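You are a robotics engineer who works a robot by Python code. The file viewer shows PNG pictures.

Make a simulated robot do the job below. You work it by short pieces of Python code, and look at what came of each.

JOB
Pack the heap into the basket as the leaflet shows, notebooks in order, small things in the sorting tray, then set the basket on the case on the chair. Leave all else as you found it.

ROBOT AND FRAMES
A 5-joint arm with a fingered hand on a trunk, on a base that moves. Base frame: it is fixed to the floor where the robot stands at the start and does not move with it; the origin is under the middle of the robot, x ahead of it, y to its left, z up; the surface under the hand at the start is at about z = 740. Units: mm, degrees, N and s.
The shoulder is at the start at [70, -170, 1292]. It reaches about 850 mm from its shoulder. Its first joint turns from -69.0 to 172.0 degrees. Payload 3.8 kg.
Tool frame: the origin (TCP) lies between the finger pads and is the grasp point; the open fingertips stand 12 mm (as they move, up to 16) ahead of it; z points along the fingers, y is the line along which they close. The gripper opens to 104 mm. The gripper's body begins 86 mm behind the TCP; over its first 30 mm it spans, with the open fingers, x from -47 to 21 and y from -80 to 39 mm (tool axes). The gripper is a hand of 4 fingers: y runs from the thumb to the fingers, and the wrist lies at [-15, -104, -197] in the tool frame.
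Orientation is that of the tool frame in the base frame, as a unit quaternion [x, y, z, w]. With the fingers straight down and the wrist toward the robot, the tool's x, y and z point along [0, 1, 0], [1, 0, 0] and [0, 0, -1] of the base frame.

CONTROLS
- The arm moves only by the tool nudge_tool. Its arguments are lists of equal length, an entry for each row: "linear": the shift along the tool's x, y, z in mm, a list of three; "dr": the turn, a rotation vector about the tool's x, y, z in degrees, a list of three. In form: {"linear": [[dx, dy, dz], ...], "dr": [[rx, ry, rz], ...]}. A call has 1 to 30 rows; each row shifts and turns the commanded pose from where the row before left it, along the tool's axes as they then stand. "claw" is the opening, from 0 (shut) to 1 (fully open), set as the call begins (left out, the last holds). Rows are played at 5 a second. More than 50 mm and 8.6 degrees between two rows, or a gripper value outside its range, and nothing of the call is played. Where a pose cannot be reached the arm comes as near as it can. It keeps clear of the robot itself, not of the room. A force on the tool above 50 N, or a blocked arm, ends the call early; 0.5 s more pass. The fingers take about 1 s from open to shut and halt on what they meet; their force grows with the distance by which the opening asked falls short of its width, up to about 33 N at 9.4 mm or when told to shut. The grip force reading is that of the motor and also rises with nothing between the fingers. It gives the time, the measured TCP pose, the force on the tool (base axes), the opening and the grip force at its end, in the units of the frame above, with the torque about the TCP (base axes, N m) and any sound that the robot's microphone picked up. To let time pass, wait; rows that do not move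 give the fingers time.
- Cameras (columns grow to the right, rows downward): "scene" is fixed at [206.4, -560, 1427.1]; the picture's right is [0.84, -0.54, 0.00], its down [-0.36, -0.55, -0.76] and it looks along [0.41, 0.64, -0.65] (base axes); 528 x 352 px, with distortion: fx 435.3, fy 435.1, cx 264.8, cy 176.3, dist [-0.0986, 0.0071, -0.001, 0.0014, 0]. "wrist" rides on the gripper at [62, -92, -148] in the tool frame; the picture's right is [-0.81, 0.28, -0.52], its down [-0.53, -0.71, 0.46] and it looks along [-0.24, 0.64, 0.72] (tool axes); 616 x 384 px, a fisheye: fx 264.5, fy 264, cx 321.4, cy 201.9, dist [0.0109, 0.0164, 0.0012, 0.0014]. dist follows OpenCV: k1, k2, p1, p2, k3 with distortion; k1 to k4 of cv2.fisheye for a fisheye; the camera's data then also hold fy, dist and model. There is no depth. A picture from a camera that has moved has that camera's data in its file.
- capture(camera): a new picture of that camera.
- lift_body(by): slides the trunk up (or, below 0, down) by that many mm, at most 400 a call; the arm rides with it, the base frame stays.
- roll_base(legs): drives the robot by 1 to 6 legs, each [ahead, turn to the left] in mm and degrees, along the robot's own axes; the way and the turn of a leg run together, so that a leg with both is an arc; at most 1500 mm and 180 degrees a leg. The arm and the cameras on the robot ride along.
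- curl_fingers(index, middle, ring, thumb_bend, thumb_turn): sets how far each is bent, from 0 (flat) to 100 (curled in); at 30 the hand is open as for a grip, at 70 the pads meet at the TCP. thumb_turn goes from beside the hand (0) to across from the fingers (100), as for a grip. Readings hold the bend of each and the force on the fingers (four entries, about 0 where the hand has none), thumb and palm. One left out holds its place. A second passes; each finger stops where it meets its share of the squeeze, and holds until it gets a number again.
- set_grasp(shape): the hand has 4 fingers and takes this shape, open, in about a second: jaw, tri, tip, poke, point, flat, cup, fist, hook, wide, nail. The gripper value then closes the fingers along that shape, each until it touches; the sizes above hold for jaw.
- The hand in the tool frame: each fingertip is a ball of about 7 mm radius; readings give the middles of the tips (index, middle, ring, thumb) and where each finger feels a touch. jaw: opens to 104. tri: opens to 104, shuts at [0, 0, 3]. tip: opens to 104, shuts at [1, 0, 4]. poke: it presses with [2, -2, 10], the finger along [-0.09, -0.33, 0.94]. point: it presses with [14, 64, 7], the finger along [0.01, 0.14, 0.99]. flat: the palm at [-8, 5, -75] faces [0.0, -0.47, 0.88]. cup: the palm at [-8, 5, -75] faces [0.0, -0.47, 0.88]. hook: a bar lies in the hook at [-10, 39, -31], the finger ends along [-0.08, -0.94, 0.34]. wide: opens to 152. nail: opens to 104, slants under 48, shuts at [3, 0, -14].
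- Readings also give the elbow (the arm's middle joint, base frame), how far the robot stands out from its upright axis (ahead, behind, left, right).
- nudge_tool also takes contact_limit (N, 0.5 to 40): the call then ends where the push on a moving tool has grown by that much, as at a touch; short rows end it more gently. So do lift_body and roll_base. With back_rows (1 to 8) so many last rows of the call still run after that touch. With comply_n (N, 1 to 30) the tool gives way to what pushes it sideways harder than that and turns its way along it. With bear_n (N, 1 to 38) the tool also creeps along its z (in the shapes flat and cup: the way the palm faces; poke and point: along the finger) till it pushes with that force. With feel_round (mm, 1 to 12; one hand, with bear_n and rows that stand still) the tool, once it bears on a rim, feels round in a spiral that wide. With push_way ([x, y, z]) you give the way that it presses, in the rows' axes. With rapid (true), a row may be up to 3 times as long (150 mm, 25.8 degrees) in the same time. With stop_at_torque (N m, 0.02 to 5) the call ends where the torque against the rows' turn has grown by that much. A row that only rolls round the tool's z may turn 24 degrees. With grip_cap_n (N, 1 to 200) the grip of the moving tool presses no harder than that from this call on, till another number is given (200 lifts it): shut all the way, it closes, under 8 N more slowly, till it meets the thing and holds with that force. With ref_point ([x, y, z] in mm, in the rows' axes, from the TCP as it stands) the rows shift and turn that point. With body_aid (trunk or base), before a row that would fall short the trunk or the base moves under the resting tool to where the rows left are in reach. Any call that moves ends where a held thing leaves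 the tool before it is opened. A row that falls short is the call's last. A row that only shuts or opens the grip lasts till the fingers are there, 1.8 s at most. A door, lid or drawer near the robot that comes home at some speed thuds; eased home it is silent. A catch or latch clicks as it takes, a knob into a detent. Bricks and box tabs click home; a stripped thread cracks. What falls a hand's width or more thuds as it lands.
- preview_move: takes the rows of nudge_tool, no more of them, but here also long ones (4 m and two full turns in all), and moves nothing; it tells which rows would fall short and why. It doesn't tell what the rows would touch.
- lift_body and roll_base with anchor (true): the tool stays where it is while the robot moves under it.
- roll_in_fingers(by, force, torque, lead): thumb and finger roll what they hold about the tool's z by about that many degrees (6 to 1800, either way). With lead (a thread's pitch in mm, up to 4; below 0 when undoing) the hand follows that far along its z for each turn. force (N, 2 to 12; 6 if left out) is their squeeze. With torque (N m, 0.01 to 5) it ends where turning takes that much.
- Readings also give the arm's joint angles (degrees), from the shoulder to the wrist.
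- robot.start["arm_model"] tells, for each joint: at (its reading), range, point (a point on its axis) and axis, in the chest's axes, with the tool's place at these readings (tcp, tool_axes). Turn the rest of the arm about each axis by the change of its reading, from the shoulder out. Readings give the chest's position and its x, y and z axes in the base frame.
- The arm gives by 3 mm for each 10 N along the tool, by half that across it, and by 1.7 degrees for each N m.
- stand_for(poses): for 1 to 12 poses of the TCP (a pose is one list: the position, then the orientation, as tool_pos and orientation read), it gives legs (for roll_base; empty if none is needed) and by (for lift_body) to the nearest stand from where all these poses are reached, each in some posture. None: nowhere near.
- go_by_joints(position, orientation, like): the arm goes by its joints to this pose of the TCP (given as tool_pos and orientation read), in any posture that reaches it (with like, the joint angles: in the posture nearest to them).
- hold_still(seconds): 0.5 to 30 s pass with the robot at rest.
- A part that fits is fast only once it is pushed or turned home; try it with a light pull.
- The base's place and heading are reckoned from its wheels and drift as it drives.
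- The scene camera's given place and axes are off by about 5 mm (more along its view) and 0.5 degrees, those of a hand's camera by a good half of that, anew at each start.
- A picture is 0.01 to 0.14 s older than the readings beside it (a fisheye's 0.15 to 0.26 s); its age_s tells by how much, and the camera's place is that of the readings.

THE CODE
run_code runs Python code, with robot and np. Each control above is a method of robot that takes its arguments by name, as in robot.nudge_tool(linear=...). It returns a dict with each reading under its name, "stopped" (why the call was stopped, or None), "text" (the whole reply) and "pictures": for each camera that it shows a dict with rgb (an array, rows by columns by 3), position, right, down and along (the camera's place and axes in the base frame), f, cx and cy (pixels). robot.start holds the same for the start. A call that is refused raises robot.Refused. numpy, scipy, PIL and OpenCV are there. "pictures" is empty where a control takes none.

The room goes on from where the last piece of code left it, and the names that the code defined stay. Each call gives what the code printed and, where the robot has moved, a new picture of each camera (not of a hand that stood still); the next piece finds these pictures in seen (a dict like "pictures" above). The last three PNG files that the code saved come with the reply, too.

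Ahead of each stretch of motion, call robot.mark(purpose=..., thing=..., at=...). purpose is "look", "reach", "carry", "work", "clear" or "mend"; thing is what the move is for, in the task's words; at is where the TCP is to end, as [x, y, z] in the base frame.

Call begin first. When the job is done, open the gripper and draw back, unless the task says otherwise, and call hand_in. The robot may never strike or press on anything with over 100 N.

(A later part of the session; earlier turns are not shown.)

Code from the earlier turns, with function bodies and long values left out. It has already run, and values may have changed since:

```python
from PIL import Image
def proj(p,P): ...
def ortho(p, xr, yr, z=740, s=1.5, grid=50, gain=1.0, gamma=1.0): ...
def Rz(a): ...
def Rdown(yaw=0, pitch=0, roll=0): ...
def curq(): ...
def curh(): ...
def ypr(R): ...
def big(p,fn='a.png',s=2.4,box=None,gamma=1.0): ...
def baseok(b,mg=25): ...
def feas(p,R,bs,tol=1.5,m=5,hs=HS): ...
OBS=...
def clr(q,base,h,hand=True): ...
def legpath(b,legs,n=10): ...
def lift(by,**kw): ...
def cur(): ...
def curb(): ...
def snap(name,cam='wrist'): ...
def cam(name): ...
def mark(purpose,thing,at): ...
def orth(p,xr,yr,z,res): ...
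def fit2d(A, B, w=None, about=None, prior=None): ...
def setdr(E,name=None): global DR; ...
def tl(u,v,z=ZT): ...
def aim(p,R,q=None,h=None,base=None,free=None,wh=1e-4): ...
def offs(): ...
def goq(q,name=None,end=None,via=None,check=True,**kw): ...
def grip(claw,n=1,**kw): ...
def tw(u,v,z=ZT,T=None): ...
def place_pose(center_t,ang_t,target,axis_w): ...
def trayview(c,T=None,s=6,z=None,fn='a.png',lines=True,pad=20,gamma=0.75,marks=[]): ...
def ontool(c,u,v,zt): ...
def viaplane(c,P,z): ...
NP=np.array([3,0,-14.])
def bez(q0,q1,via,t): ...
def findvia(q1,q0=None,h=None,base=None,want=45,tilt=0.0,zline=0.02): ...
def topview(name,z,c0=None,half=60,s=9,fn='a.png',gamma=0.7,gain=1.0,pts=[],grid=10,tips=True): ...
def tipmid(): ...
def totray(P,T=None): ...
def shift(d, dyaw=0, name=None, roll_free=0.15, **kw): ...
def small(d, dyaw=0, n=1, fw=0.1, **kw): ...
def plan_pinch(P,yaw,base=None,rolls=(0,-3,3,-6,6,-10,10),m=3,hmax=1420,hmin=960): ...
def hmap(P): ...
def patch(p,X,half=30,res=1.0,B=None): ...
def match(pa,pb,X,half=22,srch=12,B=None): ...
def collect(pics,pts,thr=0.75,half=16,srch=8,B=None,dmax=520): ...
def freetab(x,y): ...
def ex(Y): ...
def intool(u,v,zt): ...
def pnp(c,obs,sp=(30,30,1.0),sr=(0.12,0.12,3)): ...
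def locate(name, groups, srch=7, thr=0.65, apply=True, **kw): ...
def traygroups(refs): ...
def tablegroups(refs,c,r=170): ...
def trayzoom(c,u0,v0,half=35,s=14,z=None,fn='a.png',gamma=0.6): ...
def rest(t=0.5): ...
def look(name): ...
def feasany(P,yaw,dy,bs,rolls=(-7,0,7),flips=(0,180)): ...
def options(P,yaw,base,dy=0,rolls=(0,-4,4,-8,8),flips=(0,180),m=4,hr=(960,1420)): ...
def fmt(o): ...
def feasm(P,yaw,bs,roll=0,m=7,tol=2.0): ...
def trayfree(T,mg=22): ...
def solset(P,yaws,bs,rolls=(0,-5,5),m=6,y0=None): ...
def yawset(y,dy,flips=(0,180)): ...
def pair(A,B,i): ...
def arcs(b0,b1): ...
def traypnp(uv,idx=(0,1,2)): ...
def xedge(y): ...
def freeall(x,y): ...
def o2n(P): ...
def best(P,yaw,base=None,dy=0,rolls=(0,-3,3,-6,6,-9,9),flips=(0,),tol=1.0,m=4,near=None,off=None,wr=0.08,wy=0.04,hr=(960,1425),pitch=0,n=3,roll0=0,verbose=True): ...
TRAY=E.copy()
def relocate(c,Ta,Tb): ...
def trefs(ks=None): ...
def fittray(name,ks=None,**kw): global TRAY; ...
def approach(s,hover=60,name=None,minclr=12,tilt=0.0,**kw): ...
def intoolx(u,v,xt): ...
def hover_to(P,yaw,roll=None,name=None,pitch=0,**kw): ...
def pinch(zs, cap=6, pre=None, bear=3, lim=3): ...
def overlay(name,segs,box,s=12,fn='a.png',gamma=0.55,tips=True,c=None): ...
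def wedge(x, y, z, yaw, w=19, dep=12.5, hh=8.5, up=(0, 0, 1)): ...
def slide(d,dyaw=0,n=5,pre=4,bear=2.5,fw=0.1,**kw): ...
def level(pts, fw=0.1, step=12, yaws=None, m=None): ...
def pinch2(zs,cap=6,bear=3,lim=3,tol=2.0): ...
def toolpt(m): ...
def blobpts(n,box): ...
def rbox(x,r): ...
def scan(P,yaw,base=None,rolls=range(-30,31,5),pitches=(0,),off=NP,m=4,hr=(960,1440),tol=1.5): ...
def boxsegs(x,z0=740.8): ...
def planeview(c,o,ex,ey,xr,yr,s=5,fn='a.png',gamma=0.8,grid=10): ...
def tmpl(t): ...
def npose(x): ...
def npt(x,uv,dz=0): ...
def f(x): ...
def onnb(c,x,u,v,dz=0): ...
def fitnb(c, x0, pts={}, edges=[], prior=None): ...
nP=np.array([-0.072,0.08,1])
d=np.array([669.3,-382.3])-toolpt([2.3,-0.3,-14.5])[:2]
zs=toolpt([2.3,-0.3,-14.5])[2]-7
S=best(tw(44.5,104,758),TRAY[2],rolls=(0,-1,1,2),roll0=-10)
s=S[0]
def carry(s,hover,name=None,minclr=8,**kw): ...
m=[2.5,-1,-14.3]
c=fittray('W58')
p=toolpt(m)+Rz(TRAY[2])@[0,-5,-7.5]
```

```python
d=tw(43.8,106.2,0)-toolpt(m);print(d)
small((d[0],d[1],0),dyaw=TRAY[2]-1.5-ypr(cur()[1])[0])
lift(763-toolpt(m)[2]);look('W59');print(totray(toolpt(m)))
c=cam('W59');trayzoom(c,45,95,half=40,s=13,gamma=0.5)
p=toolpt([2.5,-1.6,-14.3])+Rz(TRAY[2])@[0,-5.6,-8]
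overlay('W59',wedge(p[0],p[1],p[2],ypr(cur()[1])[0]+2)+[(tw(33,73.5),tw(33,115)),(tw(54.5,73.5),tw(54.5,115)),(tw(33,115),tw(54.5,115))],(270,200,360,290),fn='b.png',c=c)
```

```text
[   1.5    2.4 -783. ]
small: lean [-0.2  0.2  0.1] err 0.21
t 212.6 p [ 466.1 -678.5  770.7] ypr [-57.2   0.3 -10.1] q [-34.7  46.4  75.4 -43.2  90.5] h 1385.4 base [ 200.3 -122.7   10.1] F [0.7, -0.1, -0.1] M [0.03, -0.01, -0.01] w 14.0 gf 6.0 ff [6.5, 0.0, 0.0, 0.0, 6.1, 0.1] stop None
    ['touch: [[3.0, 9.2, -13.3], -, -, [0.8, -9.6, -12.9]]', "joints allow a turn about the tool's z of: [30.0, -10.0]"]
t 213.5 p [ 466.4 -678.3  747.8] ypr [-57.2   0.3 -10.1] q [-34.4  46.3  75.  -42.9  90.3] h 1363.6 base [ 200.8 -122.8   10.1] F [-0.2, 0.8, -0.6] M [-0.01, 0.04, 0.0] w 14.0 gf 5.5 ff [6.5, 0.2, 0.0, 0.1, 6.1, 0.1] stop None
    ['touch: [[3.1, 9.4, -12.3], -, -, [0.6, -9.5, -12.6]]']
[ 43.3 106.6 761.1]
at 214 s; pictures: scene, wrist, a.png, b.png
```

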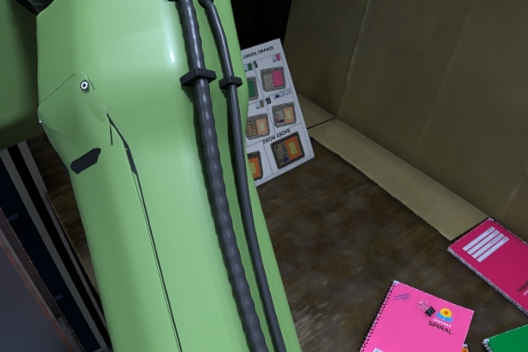

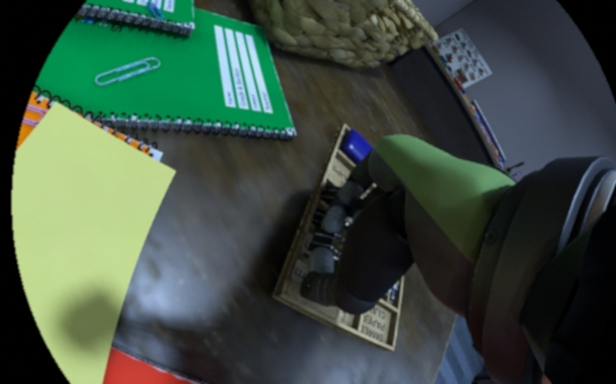

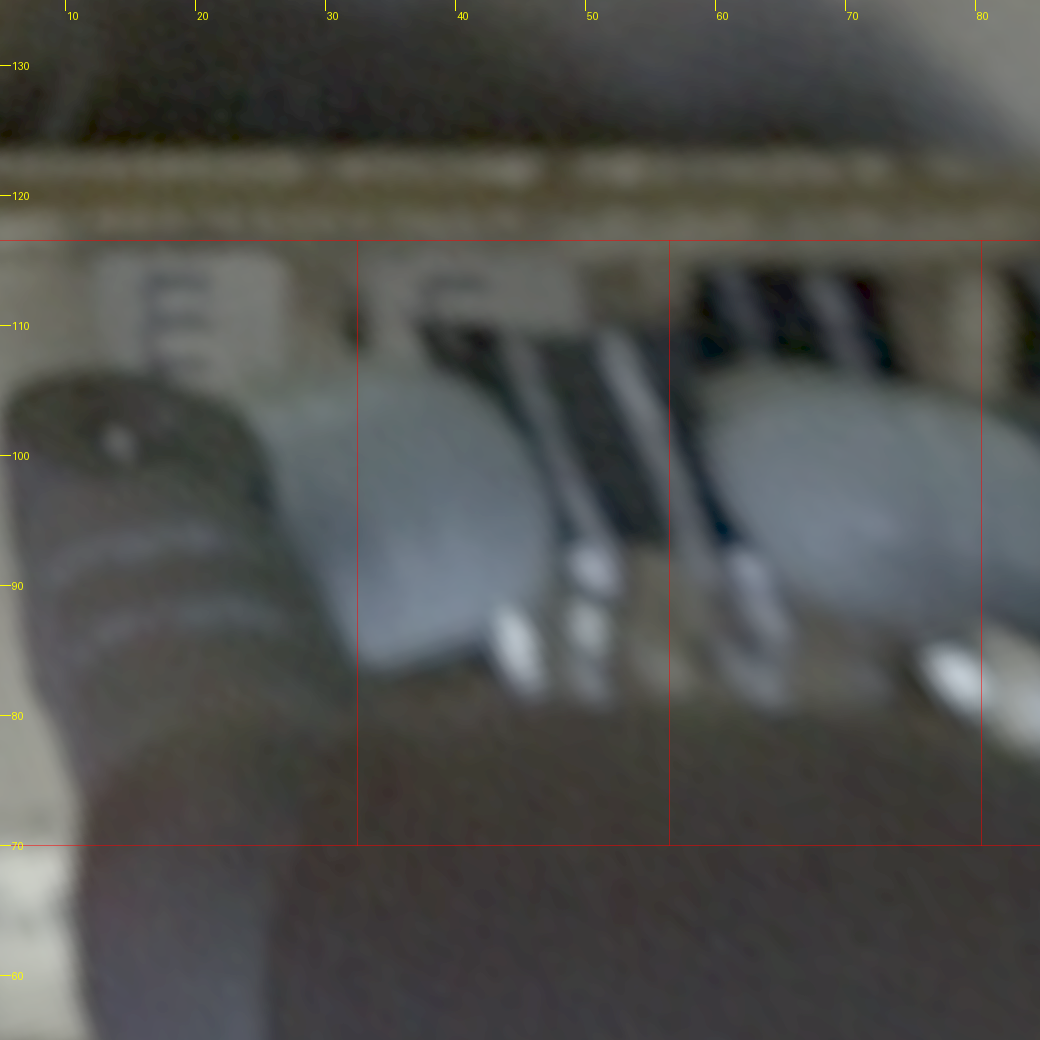

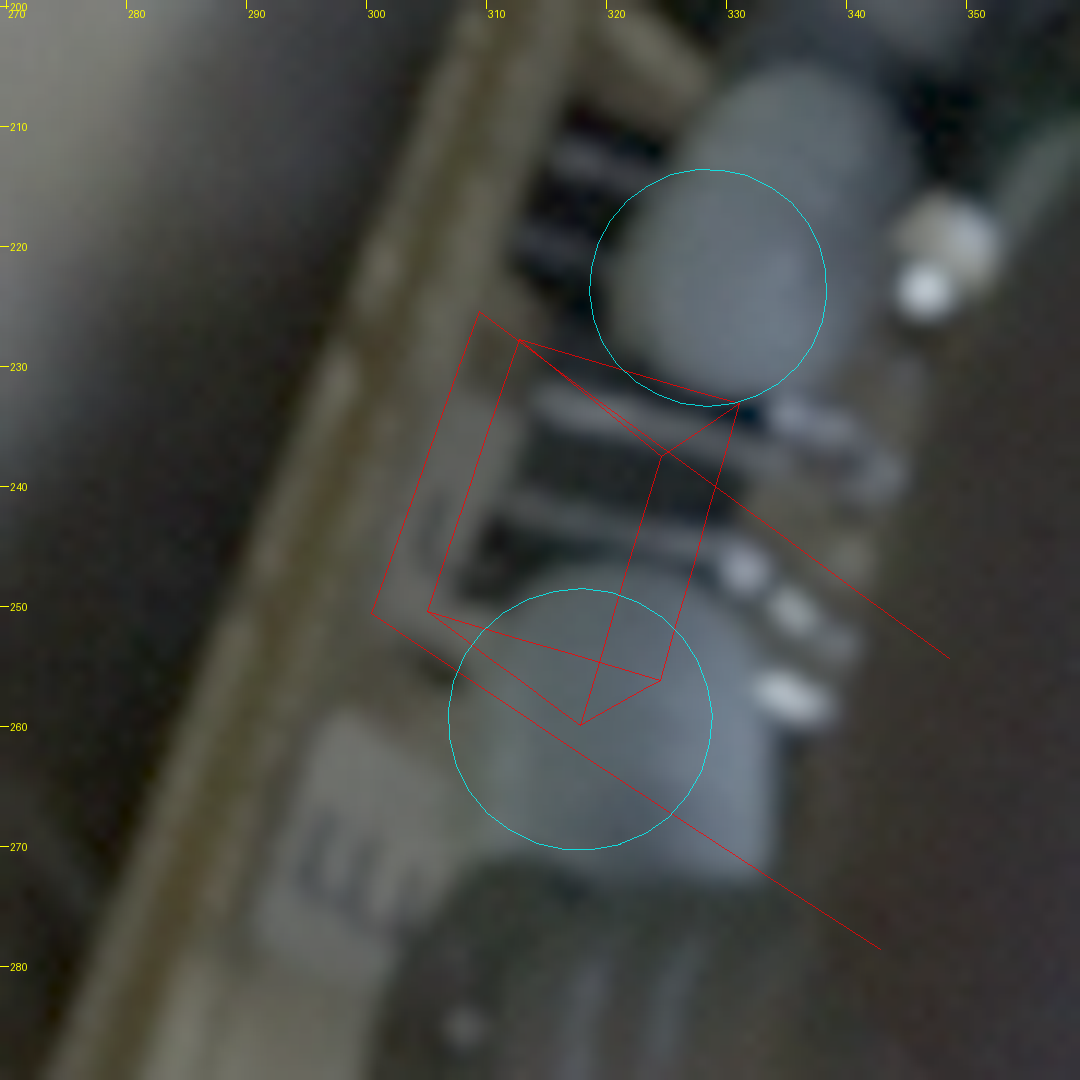

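```python
lift(-8,contact_limit=1.5);print(totray(toolpt(m)))
snap('W60a')
mark('clear','19 mm binder clip',cur()[0]+[0,0,60])
grip(0.21,n=2)
lift(60);look('W60')
c=fittray('W60');trayview(c,s=6,lines=False)
trayzoom(cam('W60a'),45,95,half=40,s=13,gamma=0.5,fn='b.png')
```

```text
t 215.1 p [ 467.5 -679.2  744.9] ypr [-57.2   0.3 -10. ] q [-34.2  46.1  74.8 -42.9  90.1] h 1361.7 base [ 200.3 -123.1   10.1] F [-0.4, -0.2, 1.4] M [-0.02, 0.03, 0.02] w 13.4 gf 5.9 ff [5.8, 0.0, 0.1, 0.1, 6.8, 0.0] stop the force on the tool changed by as much as was asked; the commanded pose is now the measured one
    ['touch: [[3.2, 7.8, -12.8], -, -, [1.5, -11.4, -7.8]]', 'stopped: the force on the tool changed by as much as was asked; the commanded pose is now the measured one']
[ 44.6 106.7 758.5]
t 216.4 p [ 467.1 -679.1  745. ] ypr [-57.2   0.3 -10.1] q [-34.2  46.1  74.8 -42.9  90.1] h 1361.6 base [ 200.1 -123.    10.1] F [0.2, -0.1, -0.1] M [-0.03, -0.02, 0.04] w 22.1 gf 0.1 ff [0.0, 0.1, 0.1, 0.1, 0.0, 0.0] stop None
    ['mean force: [0.29, -0.24, 0.54]', "joints allow a turn about the tool's z of: [30.0, -10.0]"]
t 217.7 p [ 465.8 -678.9  804.4] ypr [-57.2   0.3 -10.1] q [-34.1  46.1  74.7 -42.8  90. ] h 1422.1 base [ 200.2 -123.8   10.1] F [0.1, -0.2, -0.4] M [0.01, 0.01, 0.0] w 21.4 gf 0.0 ff [0.0, 0.0, 0.0, 0.1, 0.0, 0.1] stop None
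located: n 24 inliers 15 med 0.73 fix [0.12, -1.46, -0.65, 0.02, -0.03, 0.07]
tray [ 357.5 -697.9  -55.5] dz 0.7
at 218 s; pictures: scene, wrist, a.png, b.png
```

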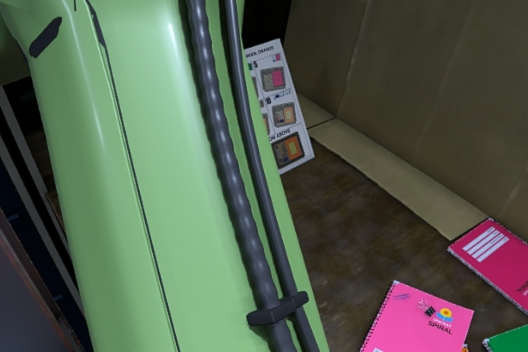

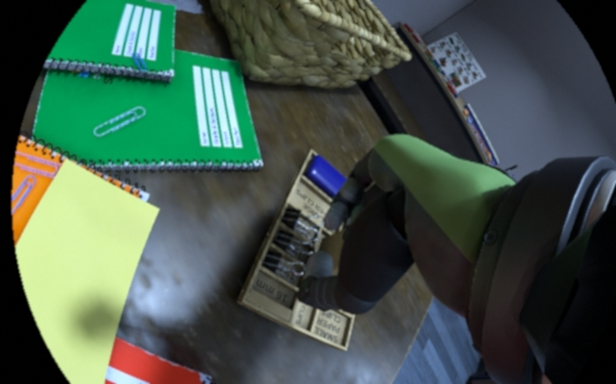

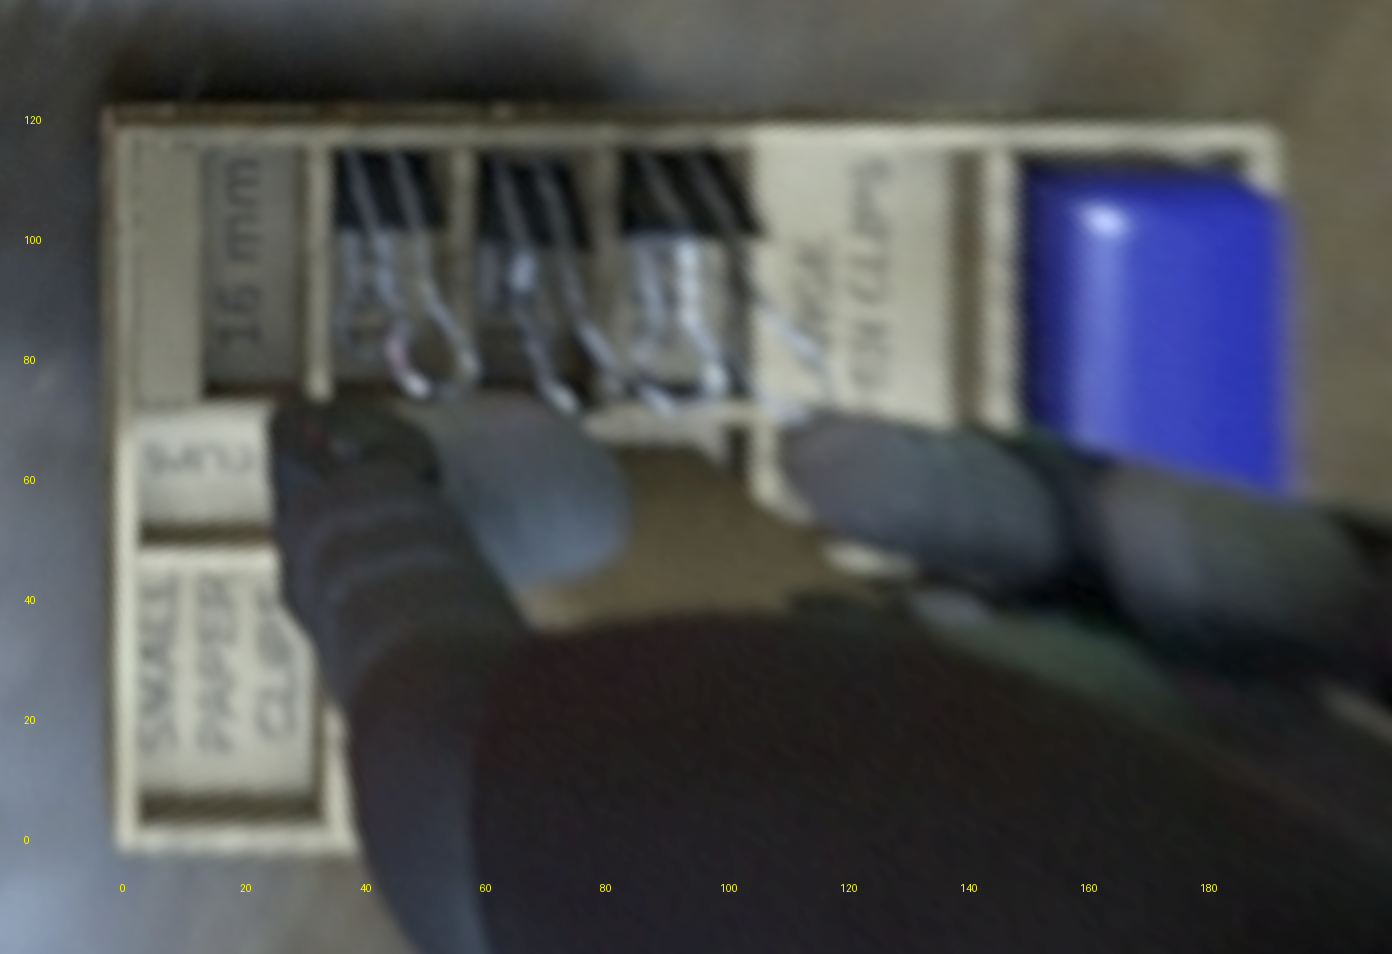

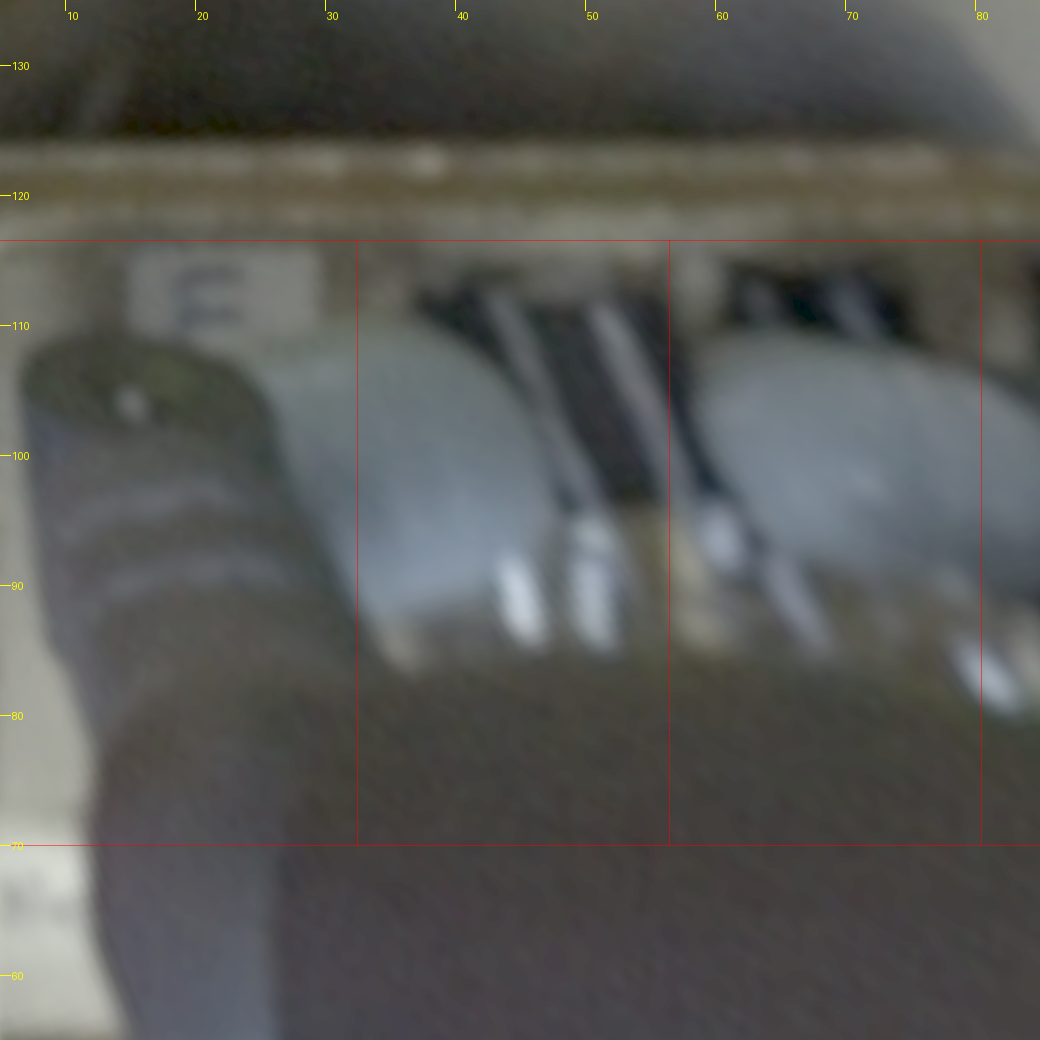

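```python
c=cam('W60');print(proj(c,[634.4,-749.9,865]),proj(c,[651.3,-992.6,864.4]),proj(c,[658,-766.7,742]))
big(c,'a.png',s=5.5,box=(195,0,430,110),gamma=0.7)
W=Image.new('RGB',(1500,1100))
for i,n in enumerate(('W39','W41')): W.paste(ortho(cam(n),(500,720),(-580,-430),z=758.5,s=5,grid=10,gamma=0.8),(750*i,0))
W.save('b.png')
overlay('W55',wedge(675.3,-357.5,762.5,190,w=16,dep=10.5,hh=7,up=nP),(245,190,315,260),s=15,gamma=0.7,fn='c.png',tips=False)
```

```text
[327.3  29.8] [408.   61.6] [260.9  90.3]
at 218 s; pictures: a.png, b.png, c.png
```

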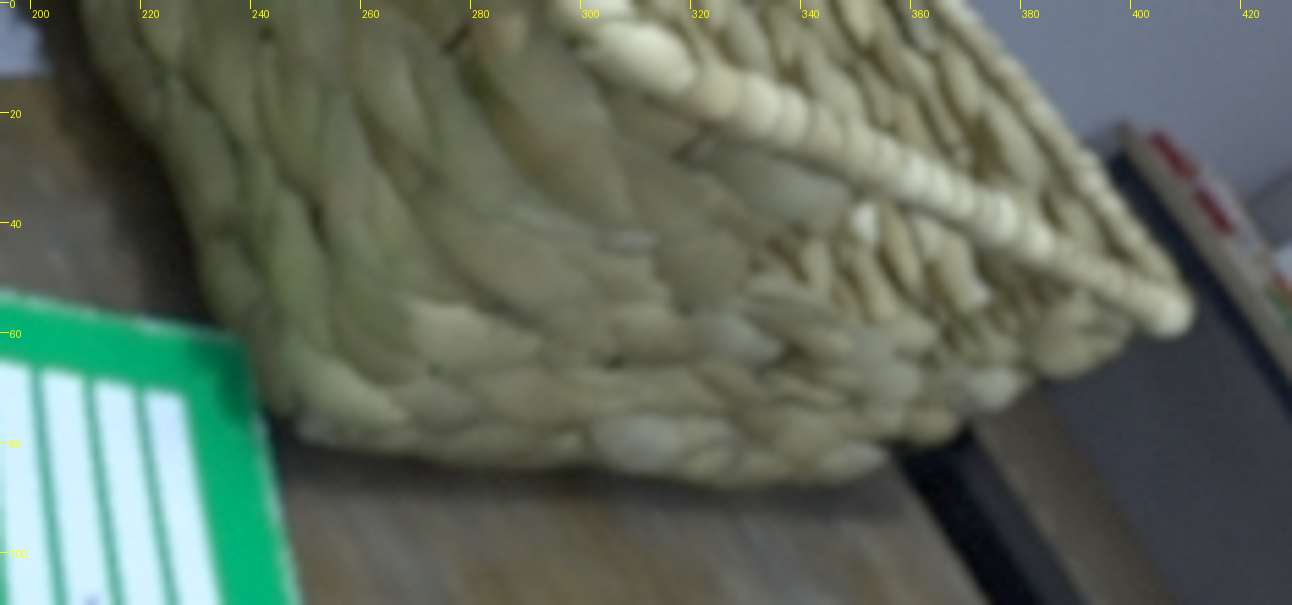

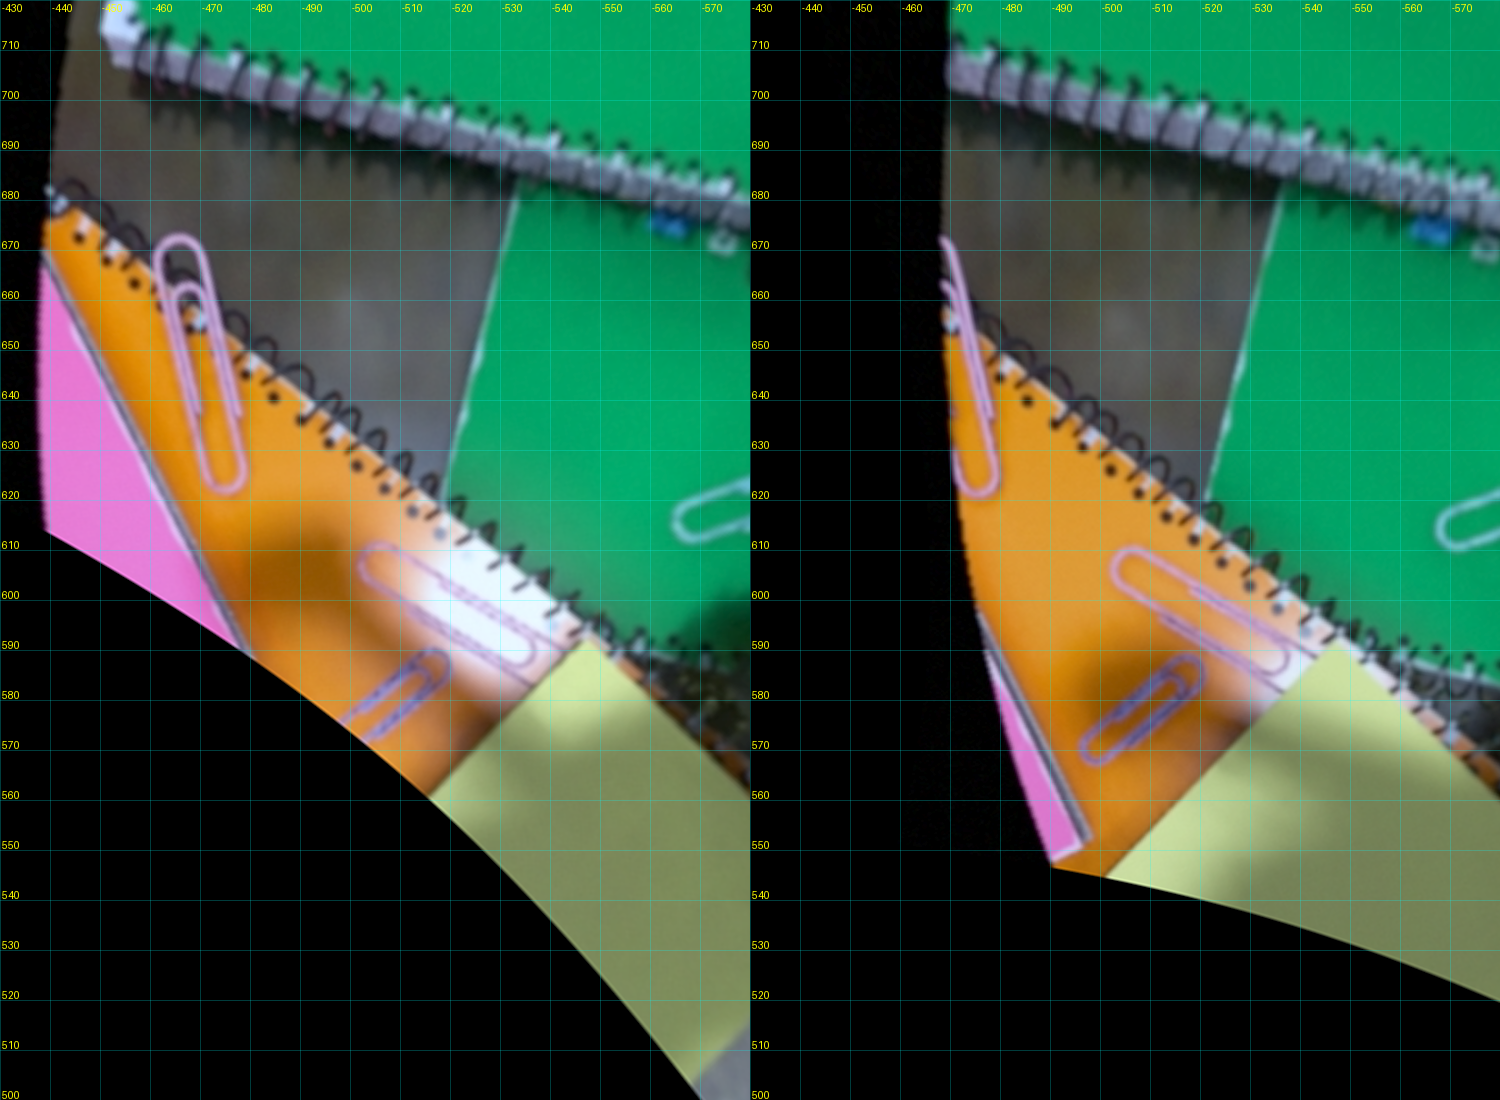

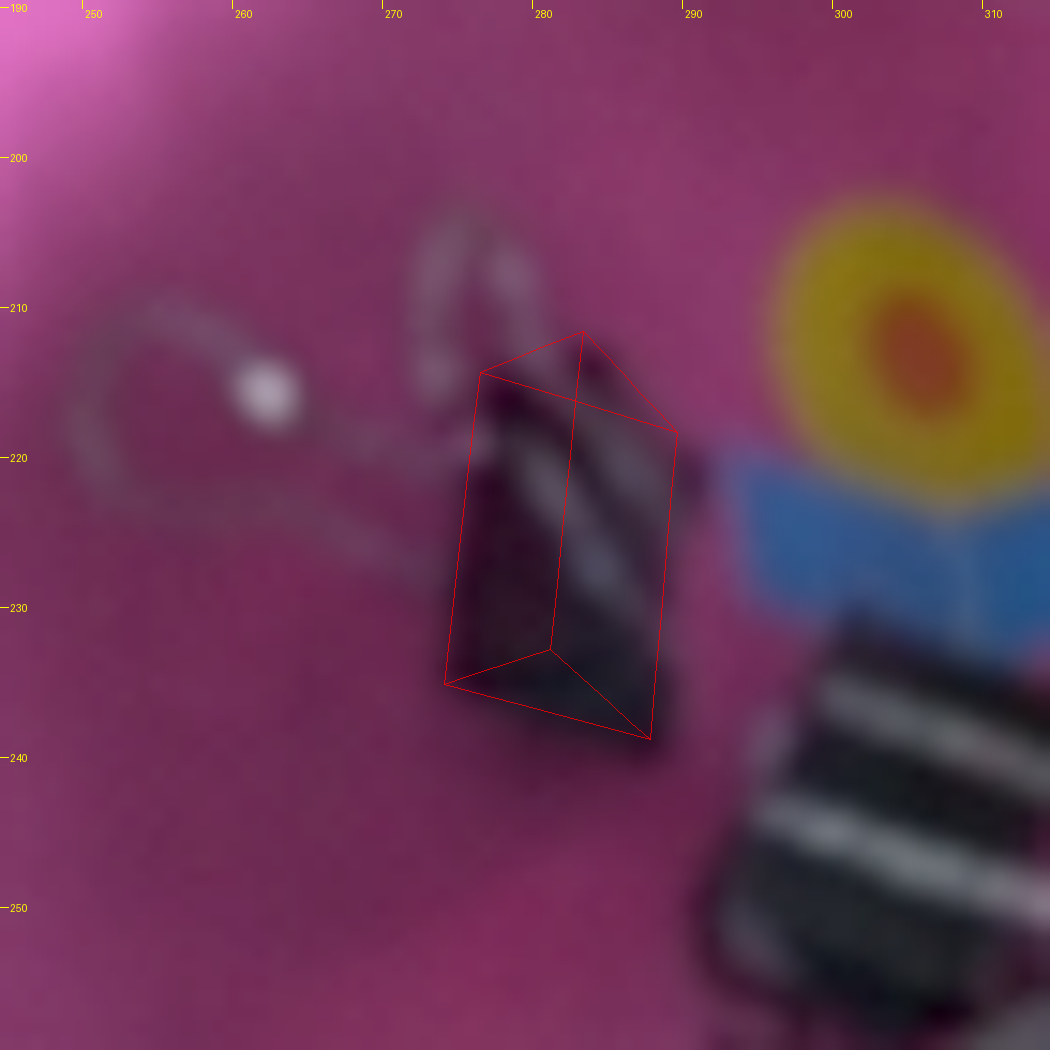

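```python
PB1=np.array([676.0,-361.5,767])
for yw in (-164,-167,-170,-173):
    print(yw,scan(PB1,yw,rolls=range(-12,7,2),pitches=(0,-3,-5),hr=(960,1440),m=1,tol=1.0))
b=curb()
def nearbases(b,ds=(-150,-100,-50,0,50),ts=(-30,-20,-10,0,10,20,30)):
    return [(d,t,legpath(b,[(d,t)])[-1]) for d in ds for t in ts if baseok(legpath(b,[(d,t)])[-1])]
hs=np.arange(960,1440,4.)
def okat(P,yaw,bs,rolls,pitch=0,off=NP,m=4,tol=1.0):
    o=np.zeros(len(bs),bool)
    for ro in rolls:
        R=Rdown(yaw,pitch,ro);p=np.array(P,float)-R@np.array(off,float);ok,q,ms=feas(p,R,np.array(bs),tol=tol,m=m,hs=hs);o|=ok.any((0,2))
    return o
NBs=nearbases(b);bs=[x[2] for x in NBs]
tests={'B1':(PB1,[-170],(-6,-4,-2,0),-4),'s1':(tw(22,106,758),[TRAY[2]],(-12,-9,-6,-3,0),0),
'p1':((652,-308,763),[71,-109],(-4,0,4),0),'p3':((684,-622,765),[-102],(-4,0,4),0),'P3':((624,-592,755.5),[19,-161],(-4,0,4),0),
'P1':((640,-472,765),[101,-79],(-4,0,4),0),'P2':((600,-518,765),[-31.5,148.5],(-4,0,4),0),'p2':((580,-510,765),[44,-136],(-4,0,4),0),
'LG':(tw(126,82,777),[TRAY[2]-10,TRAY[2]+10],(-10,-5,0,5,10),0),'SM':(tw(18,22,760),[TRAY[2]-20,TRAY[2],TRAY[2]+20],(-8,-4,0,4,8),0)}
res={k:np.stack([okat(P,y,bs,ro,pi) for y in ys],1) for k,(P,ys,ro,pi) in tests.items()}
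for i,(d,t,bb) in enumerate(NBs): print(d,t,' '.join(k+':'+''.join('x' if v else '.' for v in res[k][i]) for k in tests))
```

```text
-164 {(0, -2): (1352, 1352), (0, 0): (1324, 1356), (0, 2): (1312, 1328), (-3, 0): (1364, 1372), (-3, 2): (1320, 1364), (-3, 4): (1312, 1324), (-5, 2): (1356, 1380), (-5, 4): (1308, 1356)}
-167 {(0, 0): (1352, 1352), (0, 2): (1324, 1352), (0, 4): (1308, 1328), (-3, 2): (1364, 1368), (-3, 4): (1316, 1364), (-5, 2): (1380, 1380), (-5, 4): (1348, 1380)}
-170 {}
-173 {}
-150 -30 B1:. s1:x p1:.. p3:. P3:.. P1:.. P2:x. p2:.. LG:xx SM:xxx
-150 -20 B1:. s1:x p1:.. p3:. P3:.. P1:.. P2:x. p2:.. LG:x. SM:xxx
-150 -10 B1:. s1:x p1:.. p3:. P3:x. P1:.. P2:x. p2:x. LG:x. SM:xxx
-150 0 B1:. s1:x p1:.. p3:. P3:x. P1:.. P2:x. p2:x. LG:.. SM:xxx
-150 10 B1:. s1:x p1:x. p3:x P3:.x P1:xx P2:x. p2:xx LG:.x SM:xxx
-150 20 B1:. s1:x p1:x. p3:. P3:.. P1:xx P2:x. p2:x. LG:.x SM:xx.
-150 30 B1:. s1:x p1:xx p3:. P3:x. P1:.x P2:x. p2:x. LG:xx SM:x..
-100 -30 B1:. s1:x p1:.. p3:. P3:.. P1:.. P2:x. p2:.. LG:xx SM:xxx
-100 -20 B1:. s1:x p1:.. p3:. P3:.. P1:.. P2:x. p2:.. LG:xx SM:xxx
-100 -10 B1:. s1:x p1:.. p3:. P3:x. P1:.. P2:x. p2:x. LG:xx SM:xxx
-100 0 B1:x s1:x p1:.. p3:. P3:x. P1:x. P2:x. p2:x. LG:.x SM:xxx
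-100 10 B1:. s1:x p1:x. p3:x P3:.. P1:xx P2:x. p2:.x LG:.x SM:xxx
-100 20 B1:. s1:x p1:x. p3:. P3:x. P1:.x P2:x. p2:x. LG:xx SM:x..
-100 30 B1:. s1:x p1:.x p3:. P3:x. P1:.x P2:x. p2:x. LG:xx SM:x..
-50 -30 B1:. s1:x p1:.. p3:. P3:.. P1:.. P2:x. p2:.. LG:xx SM:xxx
-50 -20 B1:. s1:x p1:.. p3:. P3:x. P1:.. P2:x. p2:x. LG:xx SM:xxx
-50 -10 B1:x s1:x p1:.. p3:. P3:x. P1:.. P2:x. p2:x. LG:x. SM:xxx
-50 0 B1:. s1:x p1:x. p3:x P3:xx P1:x. P2:x. p2:.x LG:.x SM:xxx
-50 10 B1:. s1:x p1:x. p3:x P3:x. P1:.x P2:x. p2:.x LG:xx SM:x..
-50 20 B1:. s1:x p1:.. p3:. P3:x. P1:.x P2:x. p2:x. LG:xx SM:x..
0 -10 B1:x s1:x p1:.. p3:. P3:xx P1:x. P2:x. p2:x. LG:xx SM:xxx
0 0 B1:. s1:x p1:x. p3:x P3:x. P1:.x P2:x. p2:.x LG:xx SM:x.x
at 218 s; pictures: none, as the robot has not moved
```

```python
OBS['basket']=(632,1005,-1010,-712,874)
S=best(PB1+[0,0,2],-167,rolls=(0,-1,1),roll0=2,pitch=-2,m=0.5);s=S[0]
mark('reach','16 mm binder clip',s['p'])
carry(s,35,'W61',claw=0.25)
B1=(675.3,-357.5,762.5,190)
overlay('W61',wedge(*B1,w=16,dep=10.5,hh=7,up=nP),(255,205,345,295),gamma=0.7);print(toolpt([2.3,-0.3,-14.5]))
big(cam('W61'),'b.png',s=2.2,gamma=0.7)
```

```text
2.1 yaw -167(+0) roll 3 h 1352 m 3 q [33, 11, 33, -101, 169] err 0.1
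via [  5.3   1.1   8.8 -12.8  -0.8] clear [48, 48, 50, 52, 54, 56, 55, 55, 55, 55, 57, 58, 61, 64, 67] tilt 8.8
t 218.9 p [ 467.  -678.7  820.4] ypr [-57.2   0.3 -10.1] q [-34.   46.   74.6 -42.8  89.9] h 1437.2 base [ 200.6 -123.8   10.1] F [-0.2, 0.5, 0.9] M [-0.06, 0.01, -0.04] w 21.4 gf 0.1 ff [0.1, 0.0, 0.0, 0.0, 0.0, 0.1] stop None
t 223.5 p [ 676.7 -358.6  841.3] ypr [-166.8   -2.1    3.3] q [  32.6   11.2   35.1 -102.1  169. ] h 1436.7 base [ 200.8 -124.1   10.1] F [0.7, -0.7, 0.6] M [0.0, 0.04, 0.01] w 24.8 gf 0.1 ff [0.1, 0.0, 0.0, 0.0, 0.1, 0.0] stop None
    ["joints allow a turn about the tool's z of: [0.0, 0.0]"]
t 224.7 p [ 677.  -358.7  790.7] ypr [-166.8   -2.1    3.1] q [  32.9   11.2   34.5 -101.7  168.9] h 1388.2 base [ 200.5 -123.5   10.1] F [0.3, -0.3, -1.1] M [-0.04, -0.05, -0.01] w 24.8 gf 0.0 ff [0.0, 0.0, 0.0, 0.0, 0.1, 0.1] stop None
[ 677.2 -360.6  805. ]
at 225 s; pictures: scene, wrist, a.png, b.png
```

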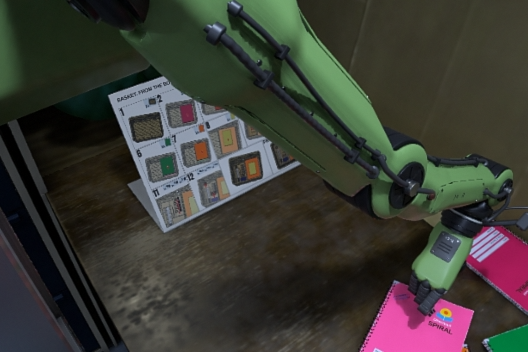

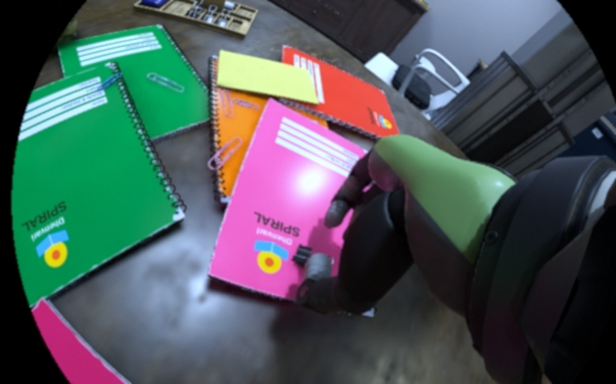

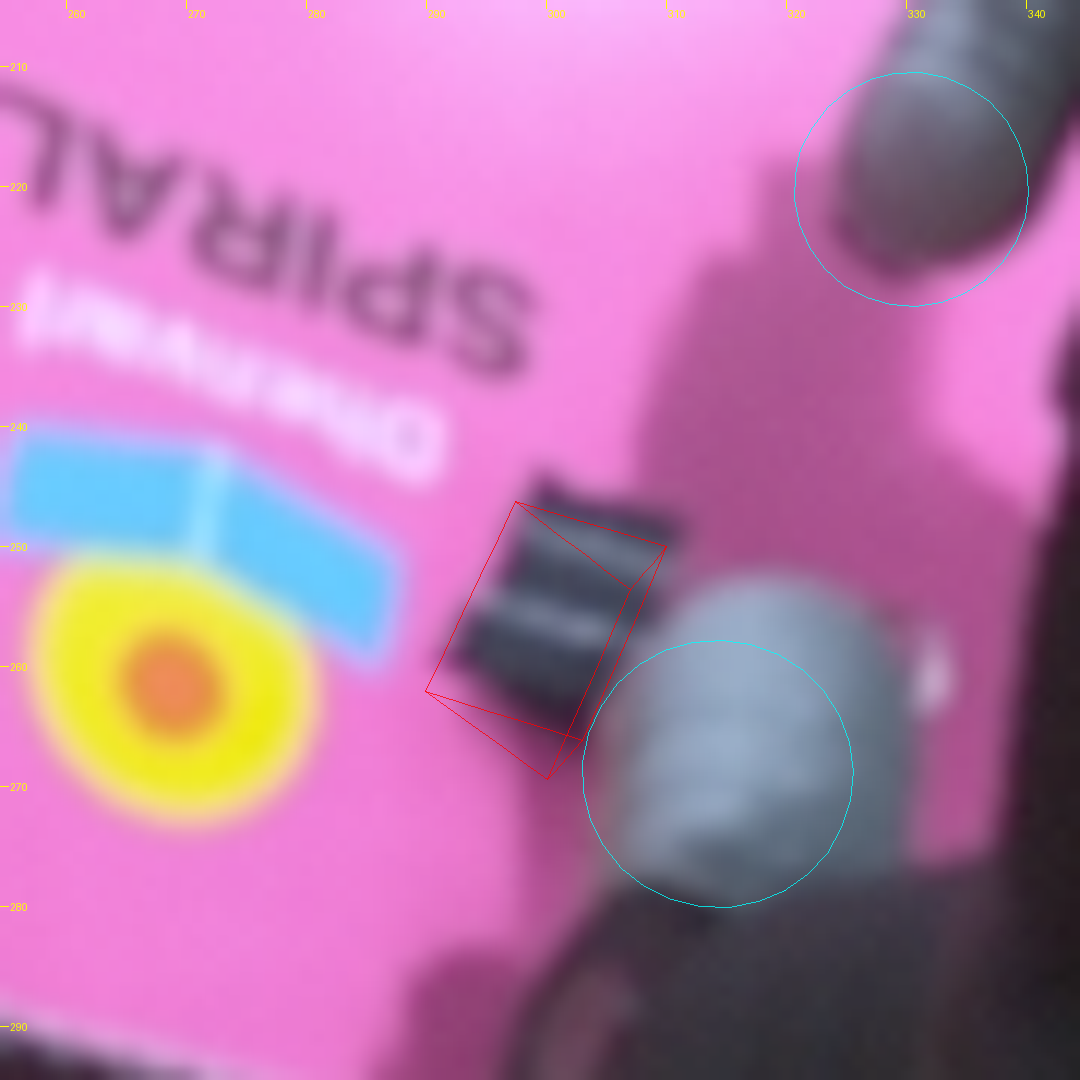

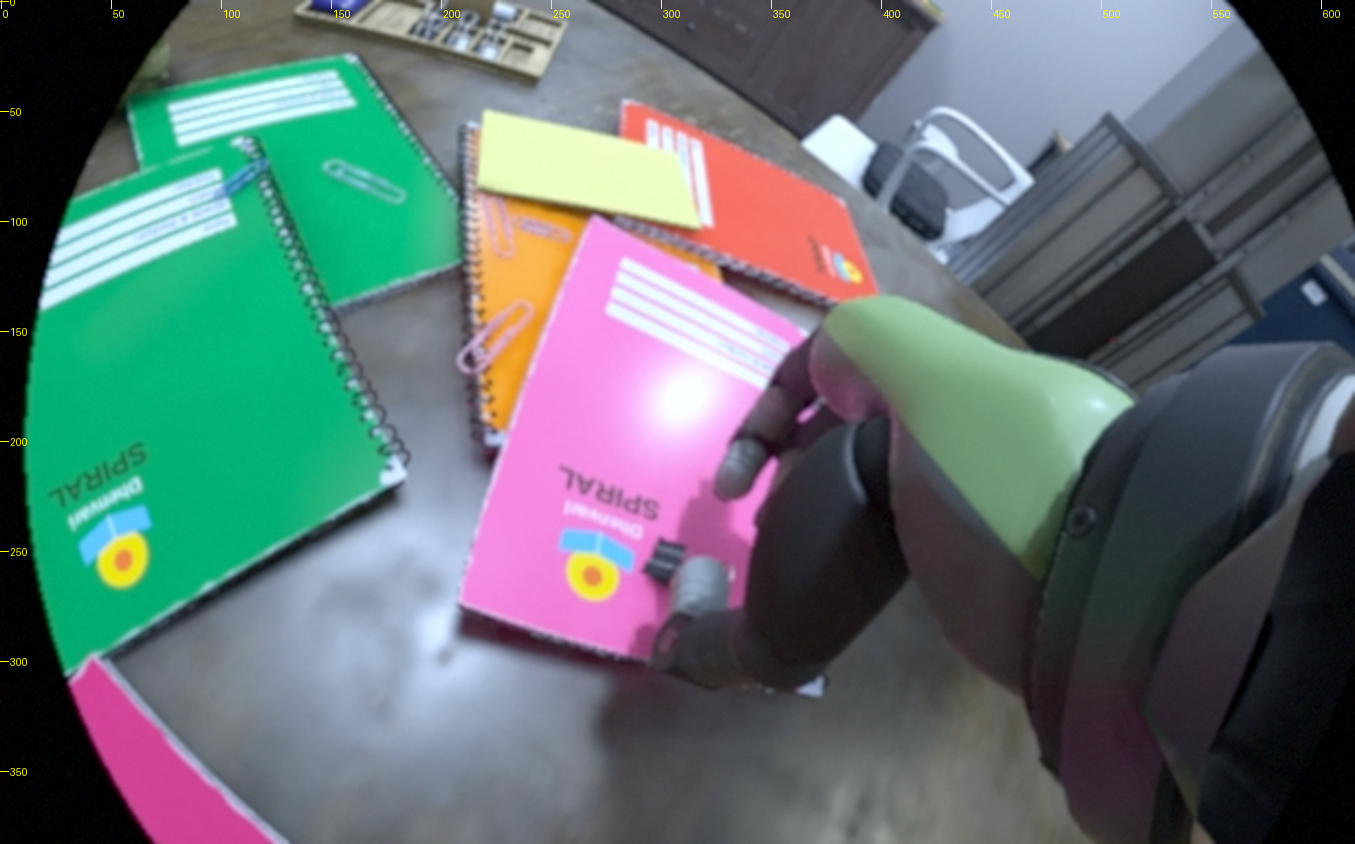

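```python
mm=[2.3,-0.3,-14.5]
d=np.array([675.0,-361.0])-toolpt(mm)[:2];print(d)
small((d[0],d[1],0),dyaw=-0.5)
lift(771.5+8-toolpt(mm)[2])
lift(-22,contact_limit=3);print(tipmid(),toolpt(mm))
look('W62');zs=toolpt(mm)[2]-7;print(zs)
overlay('W62',wedge(674.4,-356.7,zs,190,w=16,dep=10.5,hh=7,up=(-0.03,0.1,1)),(265,195,355,285),gamma=0.7)
```

```text
[-2.2 -0.4]
small: lean [-0.1  0.5  0. ] err 0.01
t 225.8 p [ 674.9 -361.   791.1] ypr [-167.3   -1.8    3.4] q [  32.7   11.2   34.5 -101.9  169.5] h 1388.3 base [ 200.7 -123.5   10.1] F [0.3, 0.4, -1.1] M [-0.04, 0.01, 0.0] w 24.8 gf 0.1 ff [0.0, 0.0, 0.0, 0.0, 0.1, 0.1] stop None
    ["joints allow a turn about the tool's z of: [0.0, 0.0]"]
t 226.8 p [ 674.4 -359.9  766.4] ypr [-167.2   -1.9    3.5] q [  32.5   11.2   35.1 -102.4  169.5] h 1361.1 base [ 200.4 -123.2   10.1] F [0.3, -0.1, -1.6] M [0.01, 0.0, 0.01] w 24.8 gf 0.1 ff [0.1, 0.0, 0.0, 0.0, 0.0, 0.0] stop None
t 228.6 p [ 676.  -359.7  750.1] ypr [-167.2   -1.7    3.5] q [  32.5   11.3   35.2 -102.6  169.4] h 1344.7 base [ 202.5 -124.4   10.1] F [-0.1, -0.9, 0.8] M [-0.03, 0.01, 0.01] w 26.2 gf 0.1 ff [0.9, 0.0, 0.0, 0.0, 0.0, 0.0] stop the force on the tool changed by as much as was asked; the commanded pose is now the measured one
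    ['touch: [[5.2, 17.9, -7.1], -, -, -]', 'stopped: the force on the tool changed by as much as was asked; the commanded pose is now the measured one']
[ 676.5 -361.5  764.9] [ 676.2 -361.1  764.7]
757.9178642953055
at 229 s; pictures: scene, wrist, a.png
```

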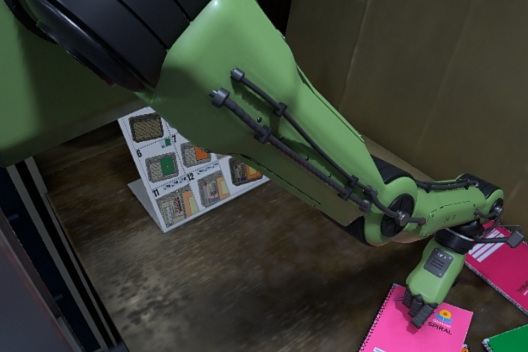

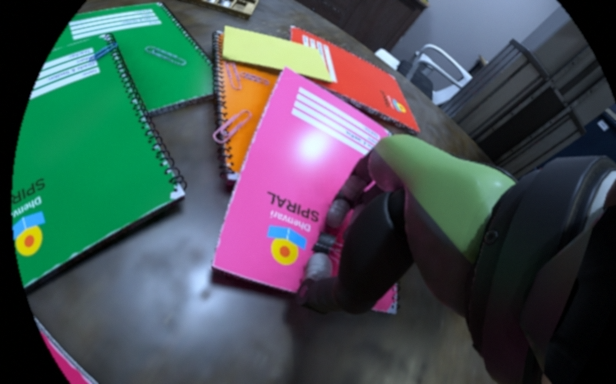

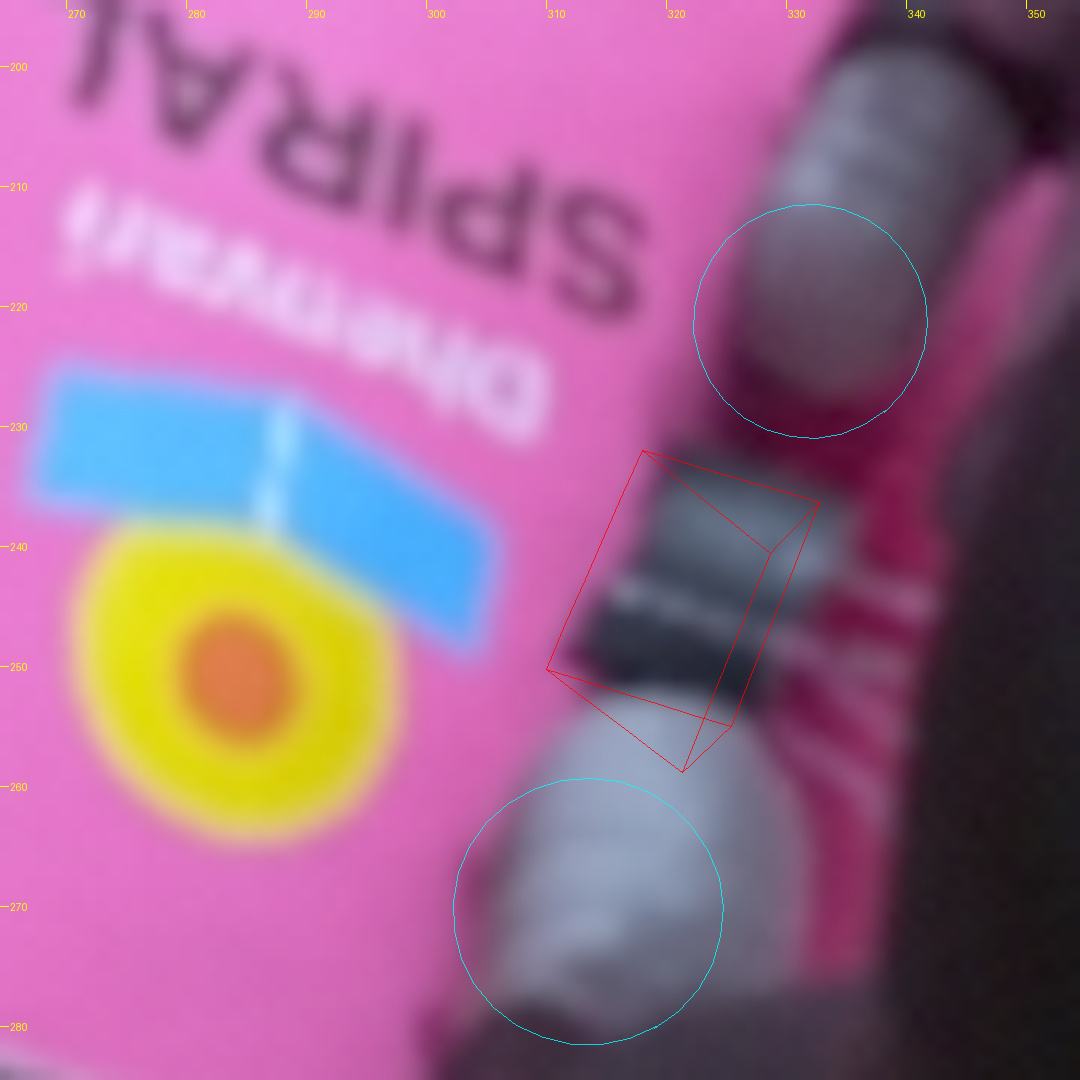

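```python
grip(0.25,n=3,bear_n=3)
grip(0,n=4,grip_cap_n=6,bear_n=3)
snap('W63');big(cam('W63'),'a.png',s=10,box=(265,190,375,300),gamma=0.6)
S=best(tw(22,106,758),TRAY[2],rolls=(0,-1,1,2),roll0=-6);s=S[0]
```

```text
t 229.9 p [ 676.  -359.5  749.7] ypr [-167.2   -1.8    3.6] q [  32.6   11.3   34.9 -102.3  169.4] h 1344.7 base [ 202.2 -124.2   10.1] F [-0.4, -0.4, 1.7] M [-0.01, 0.03, -0.01] w 25.5 gf 0.0 ff [2.3, 0.0, 0.0, 0.0, 0.0, 0.1] stop None
    ['mean force: [-0.28, -0.26, 2.26]', 'touch: [[6.7, 18.0, -7.1], -, -, -]', "joints allow a turn about the tool's z of: [0.0, 0.0]"]
t 232.2 p [ 675.  -361.8  750.7] ypr [-167.3   -1.8    3.4] q [  32.8   11.3   34.5 -102.   169.4] h 1344.7 base [ 202.1 -124.2   10.1] F [0.3, 0.1, 2.8] M [0.0, 0.0, -0.01] w 10.8 gf 6.5 ff [6.9, 0.0, 0.0, 0.0, 6.9, 0.0] stop None
    ['mean force: [0.06, 0.08, 3.42]', 'touch: [[2.2, 7.0, -9.3], -, -, [2.7, -9.1, -8.4]]', "joints allow a turn about the tool's z of: [0.0, 0.0]"]
   1.1 yaw -55(+0) roll -7 h 1308 m 15 q [-51, 57, 92, -46, 107] err 0.0
at 232 s; pictures: scene, wrist, a.png
```

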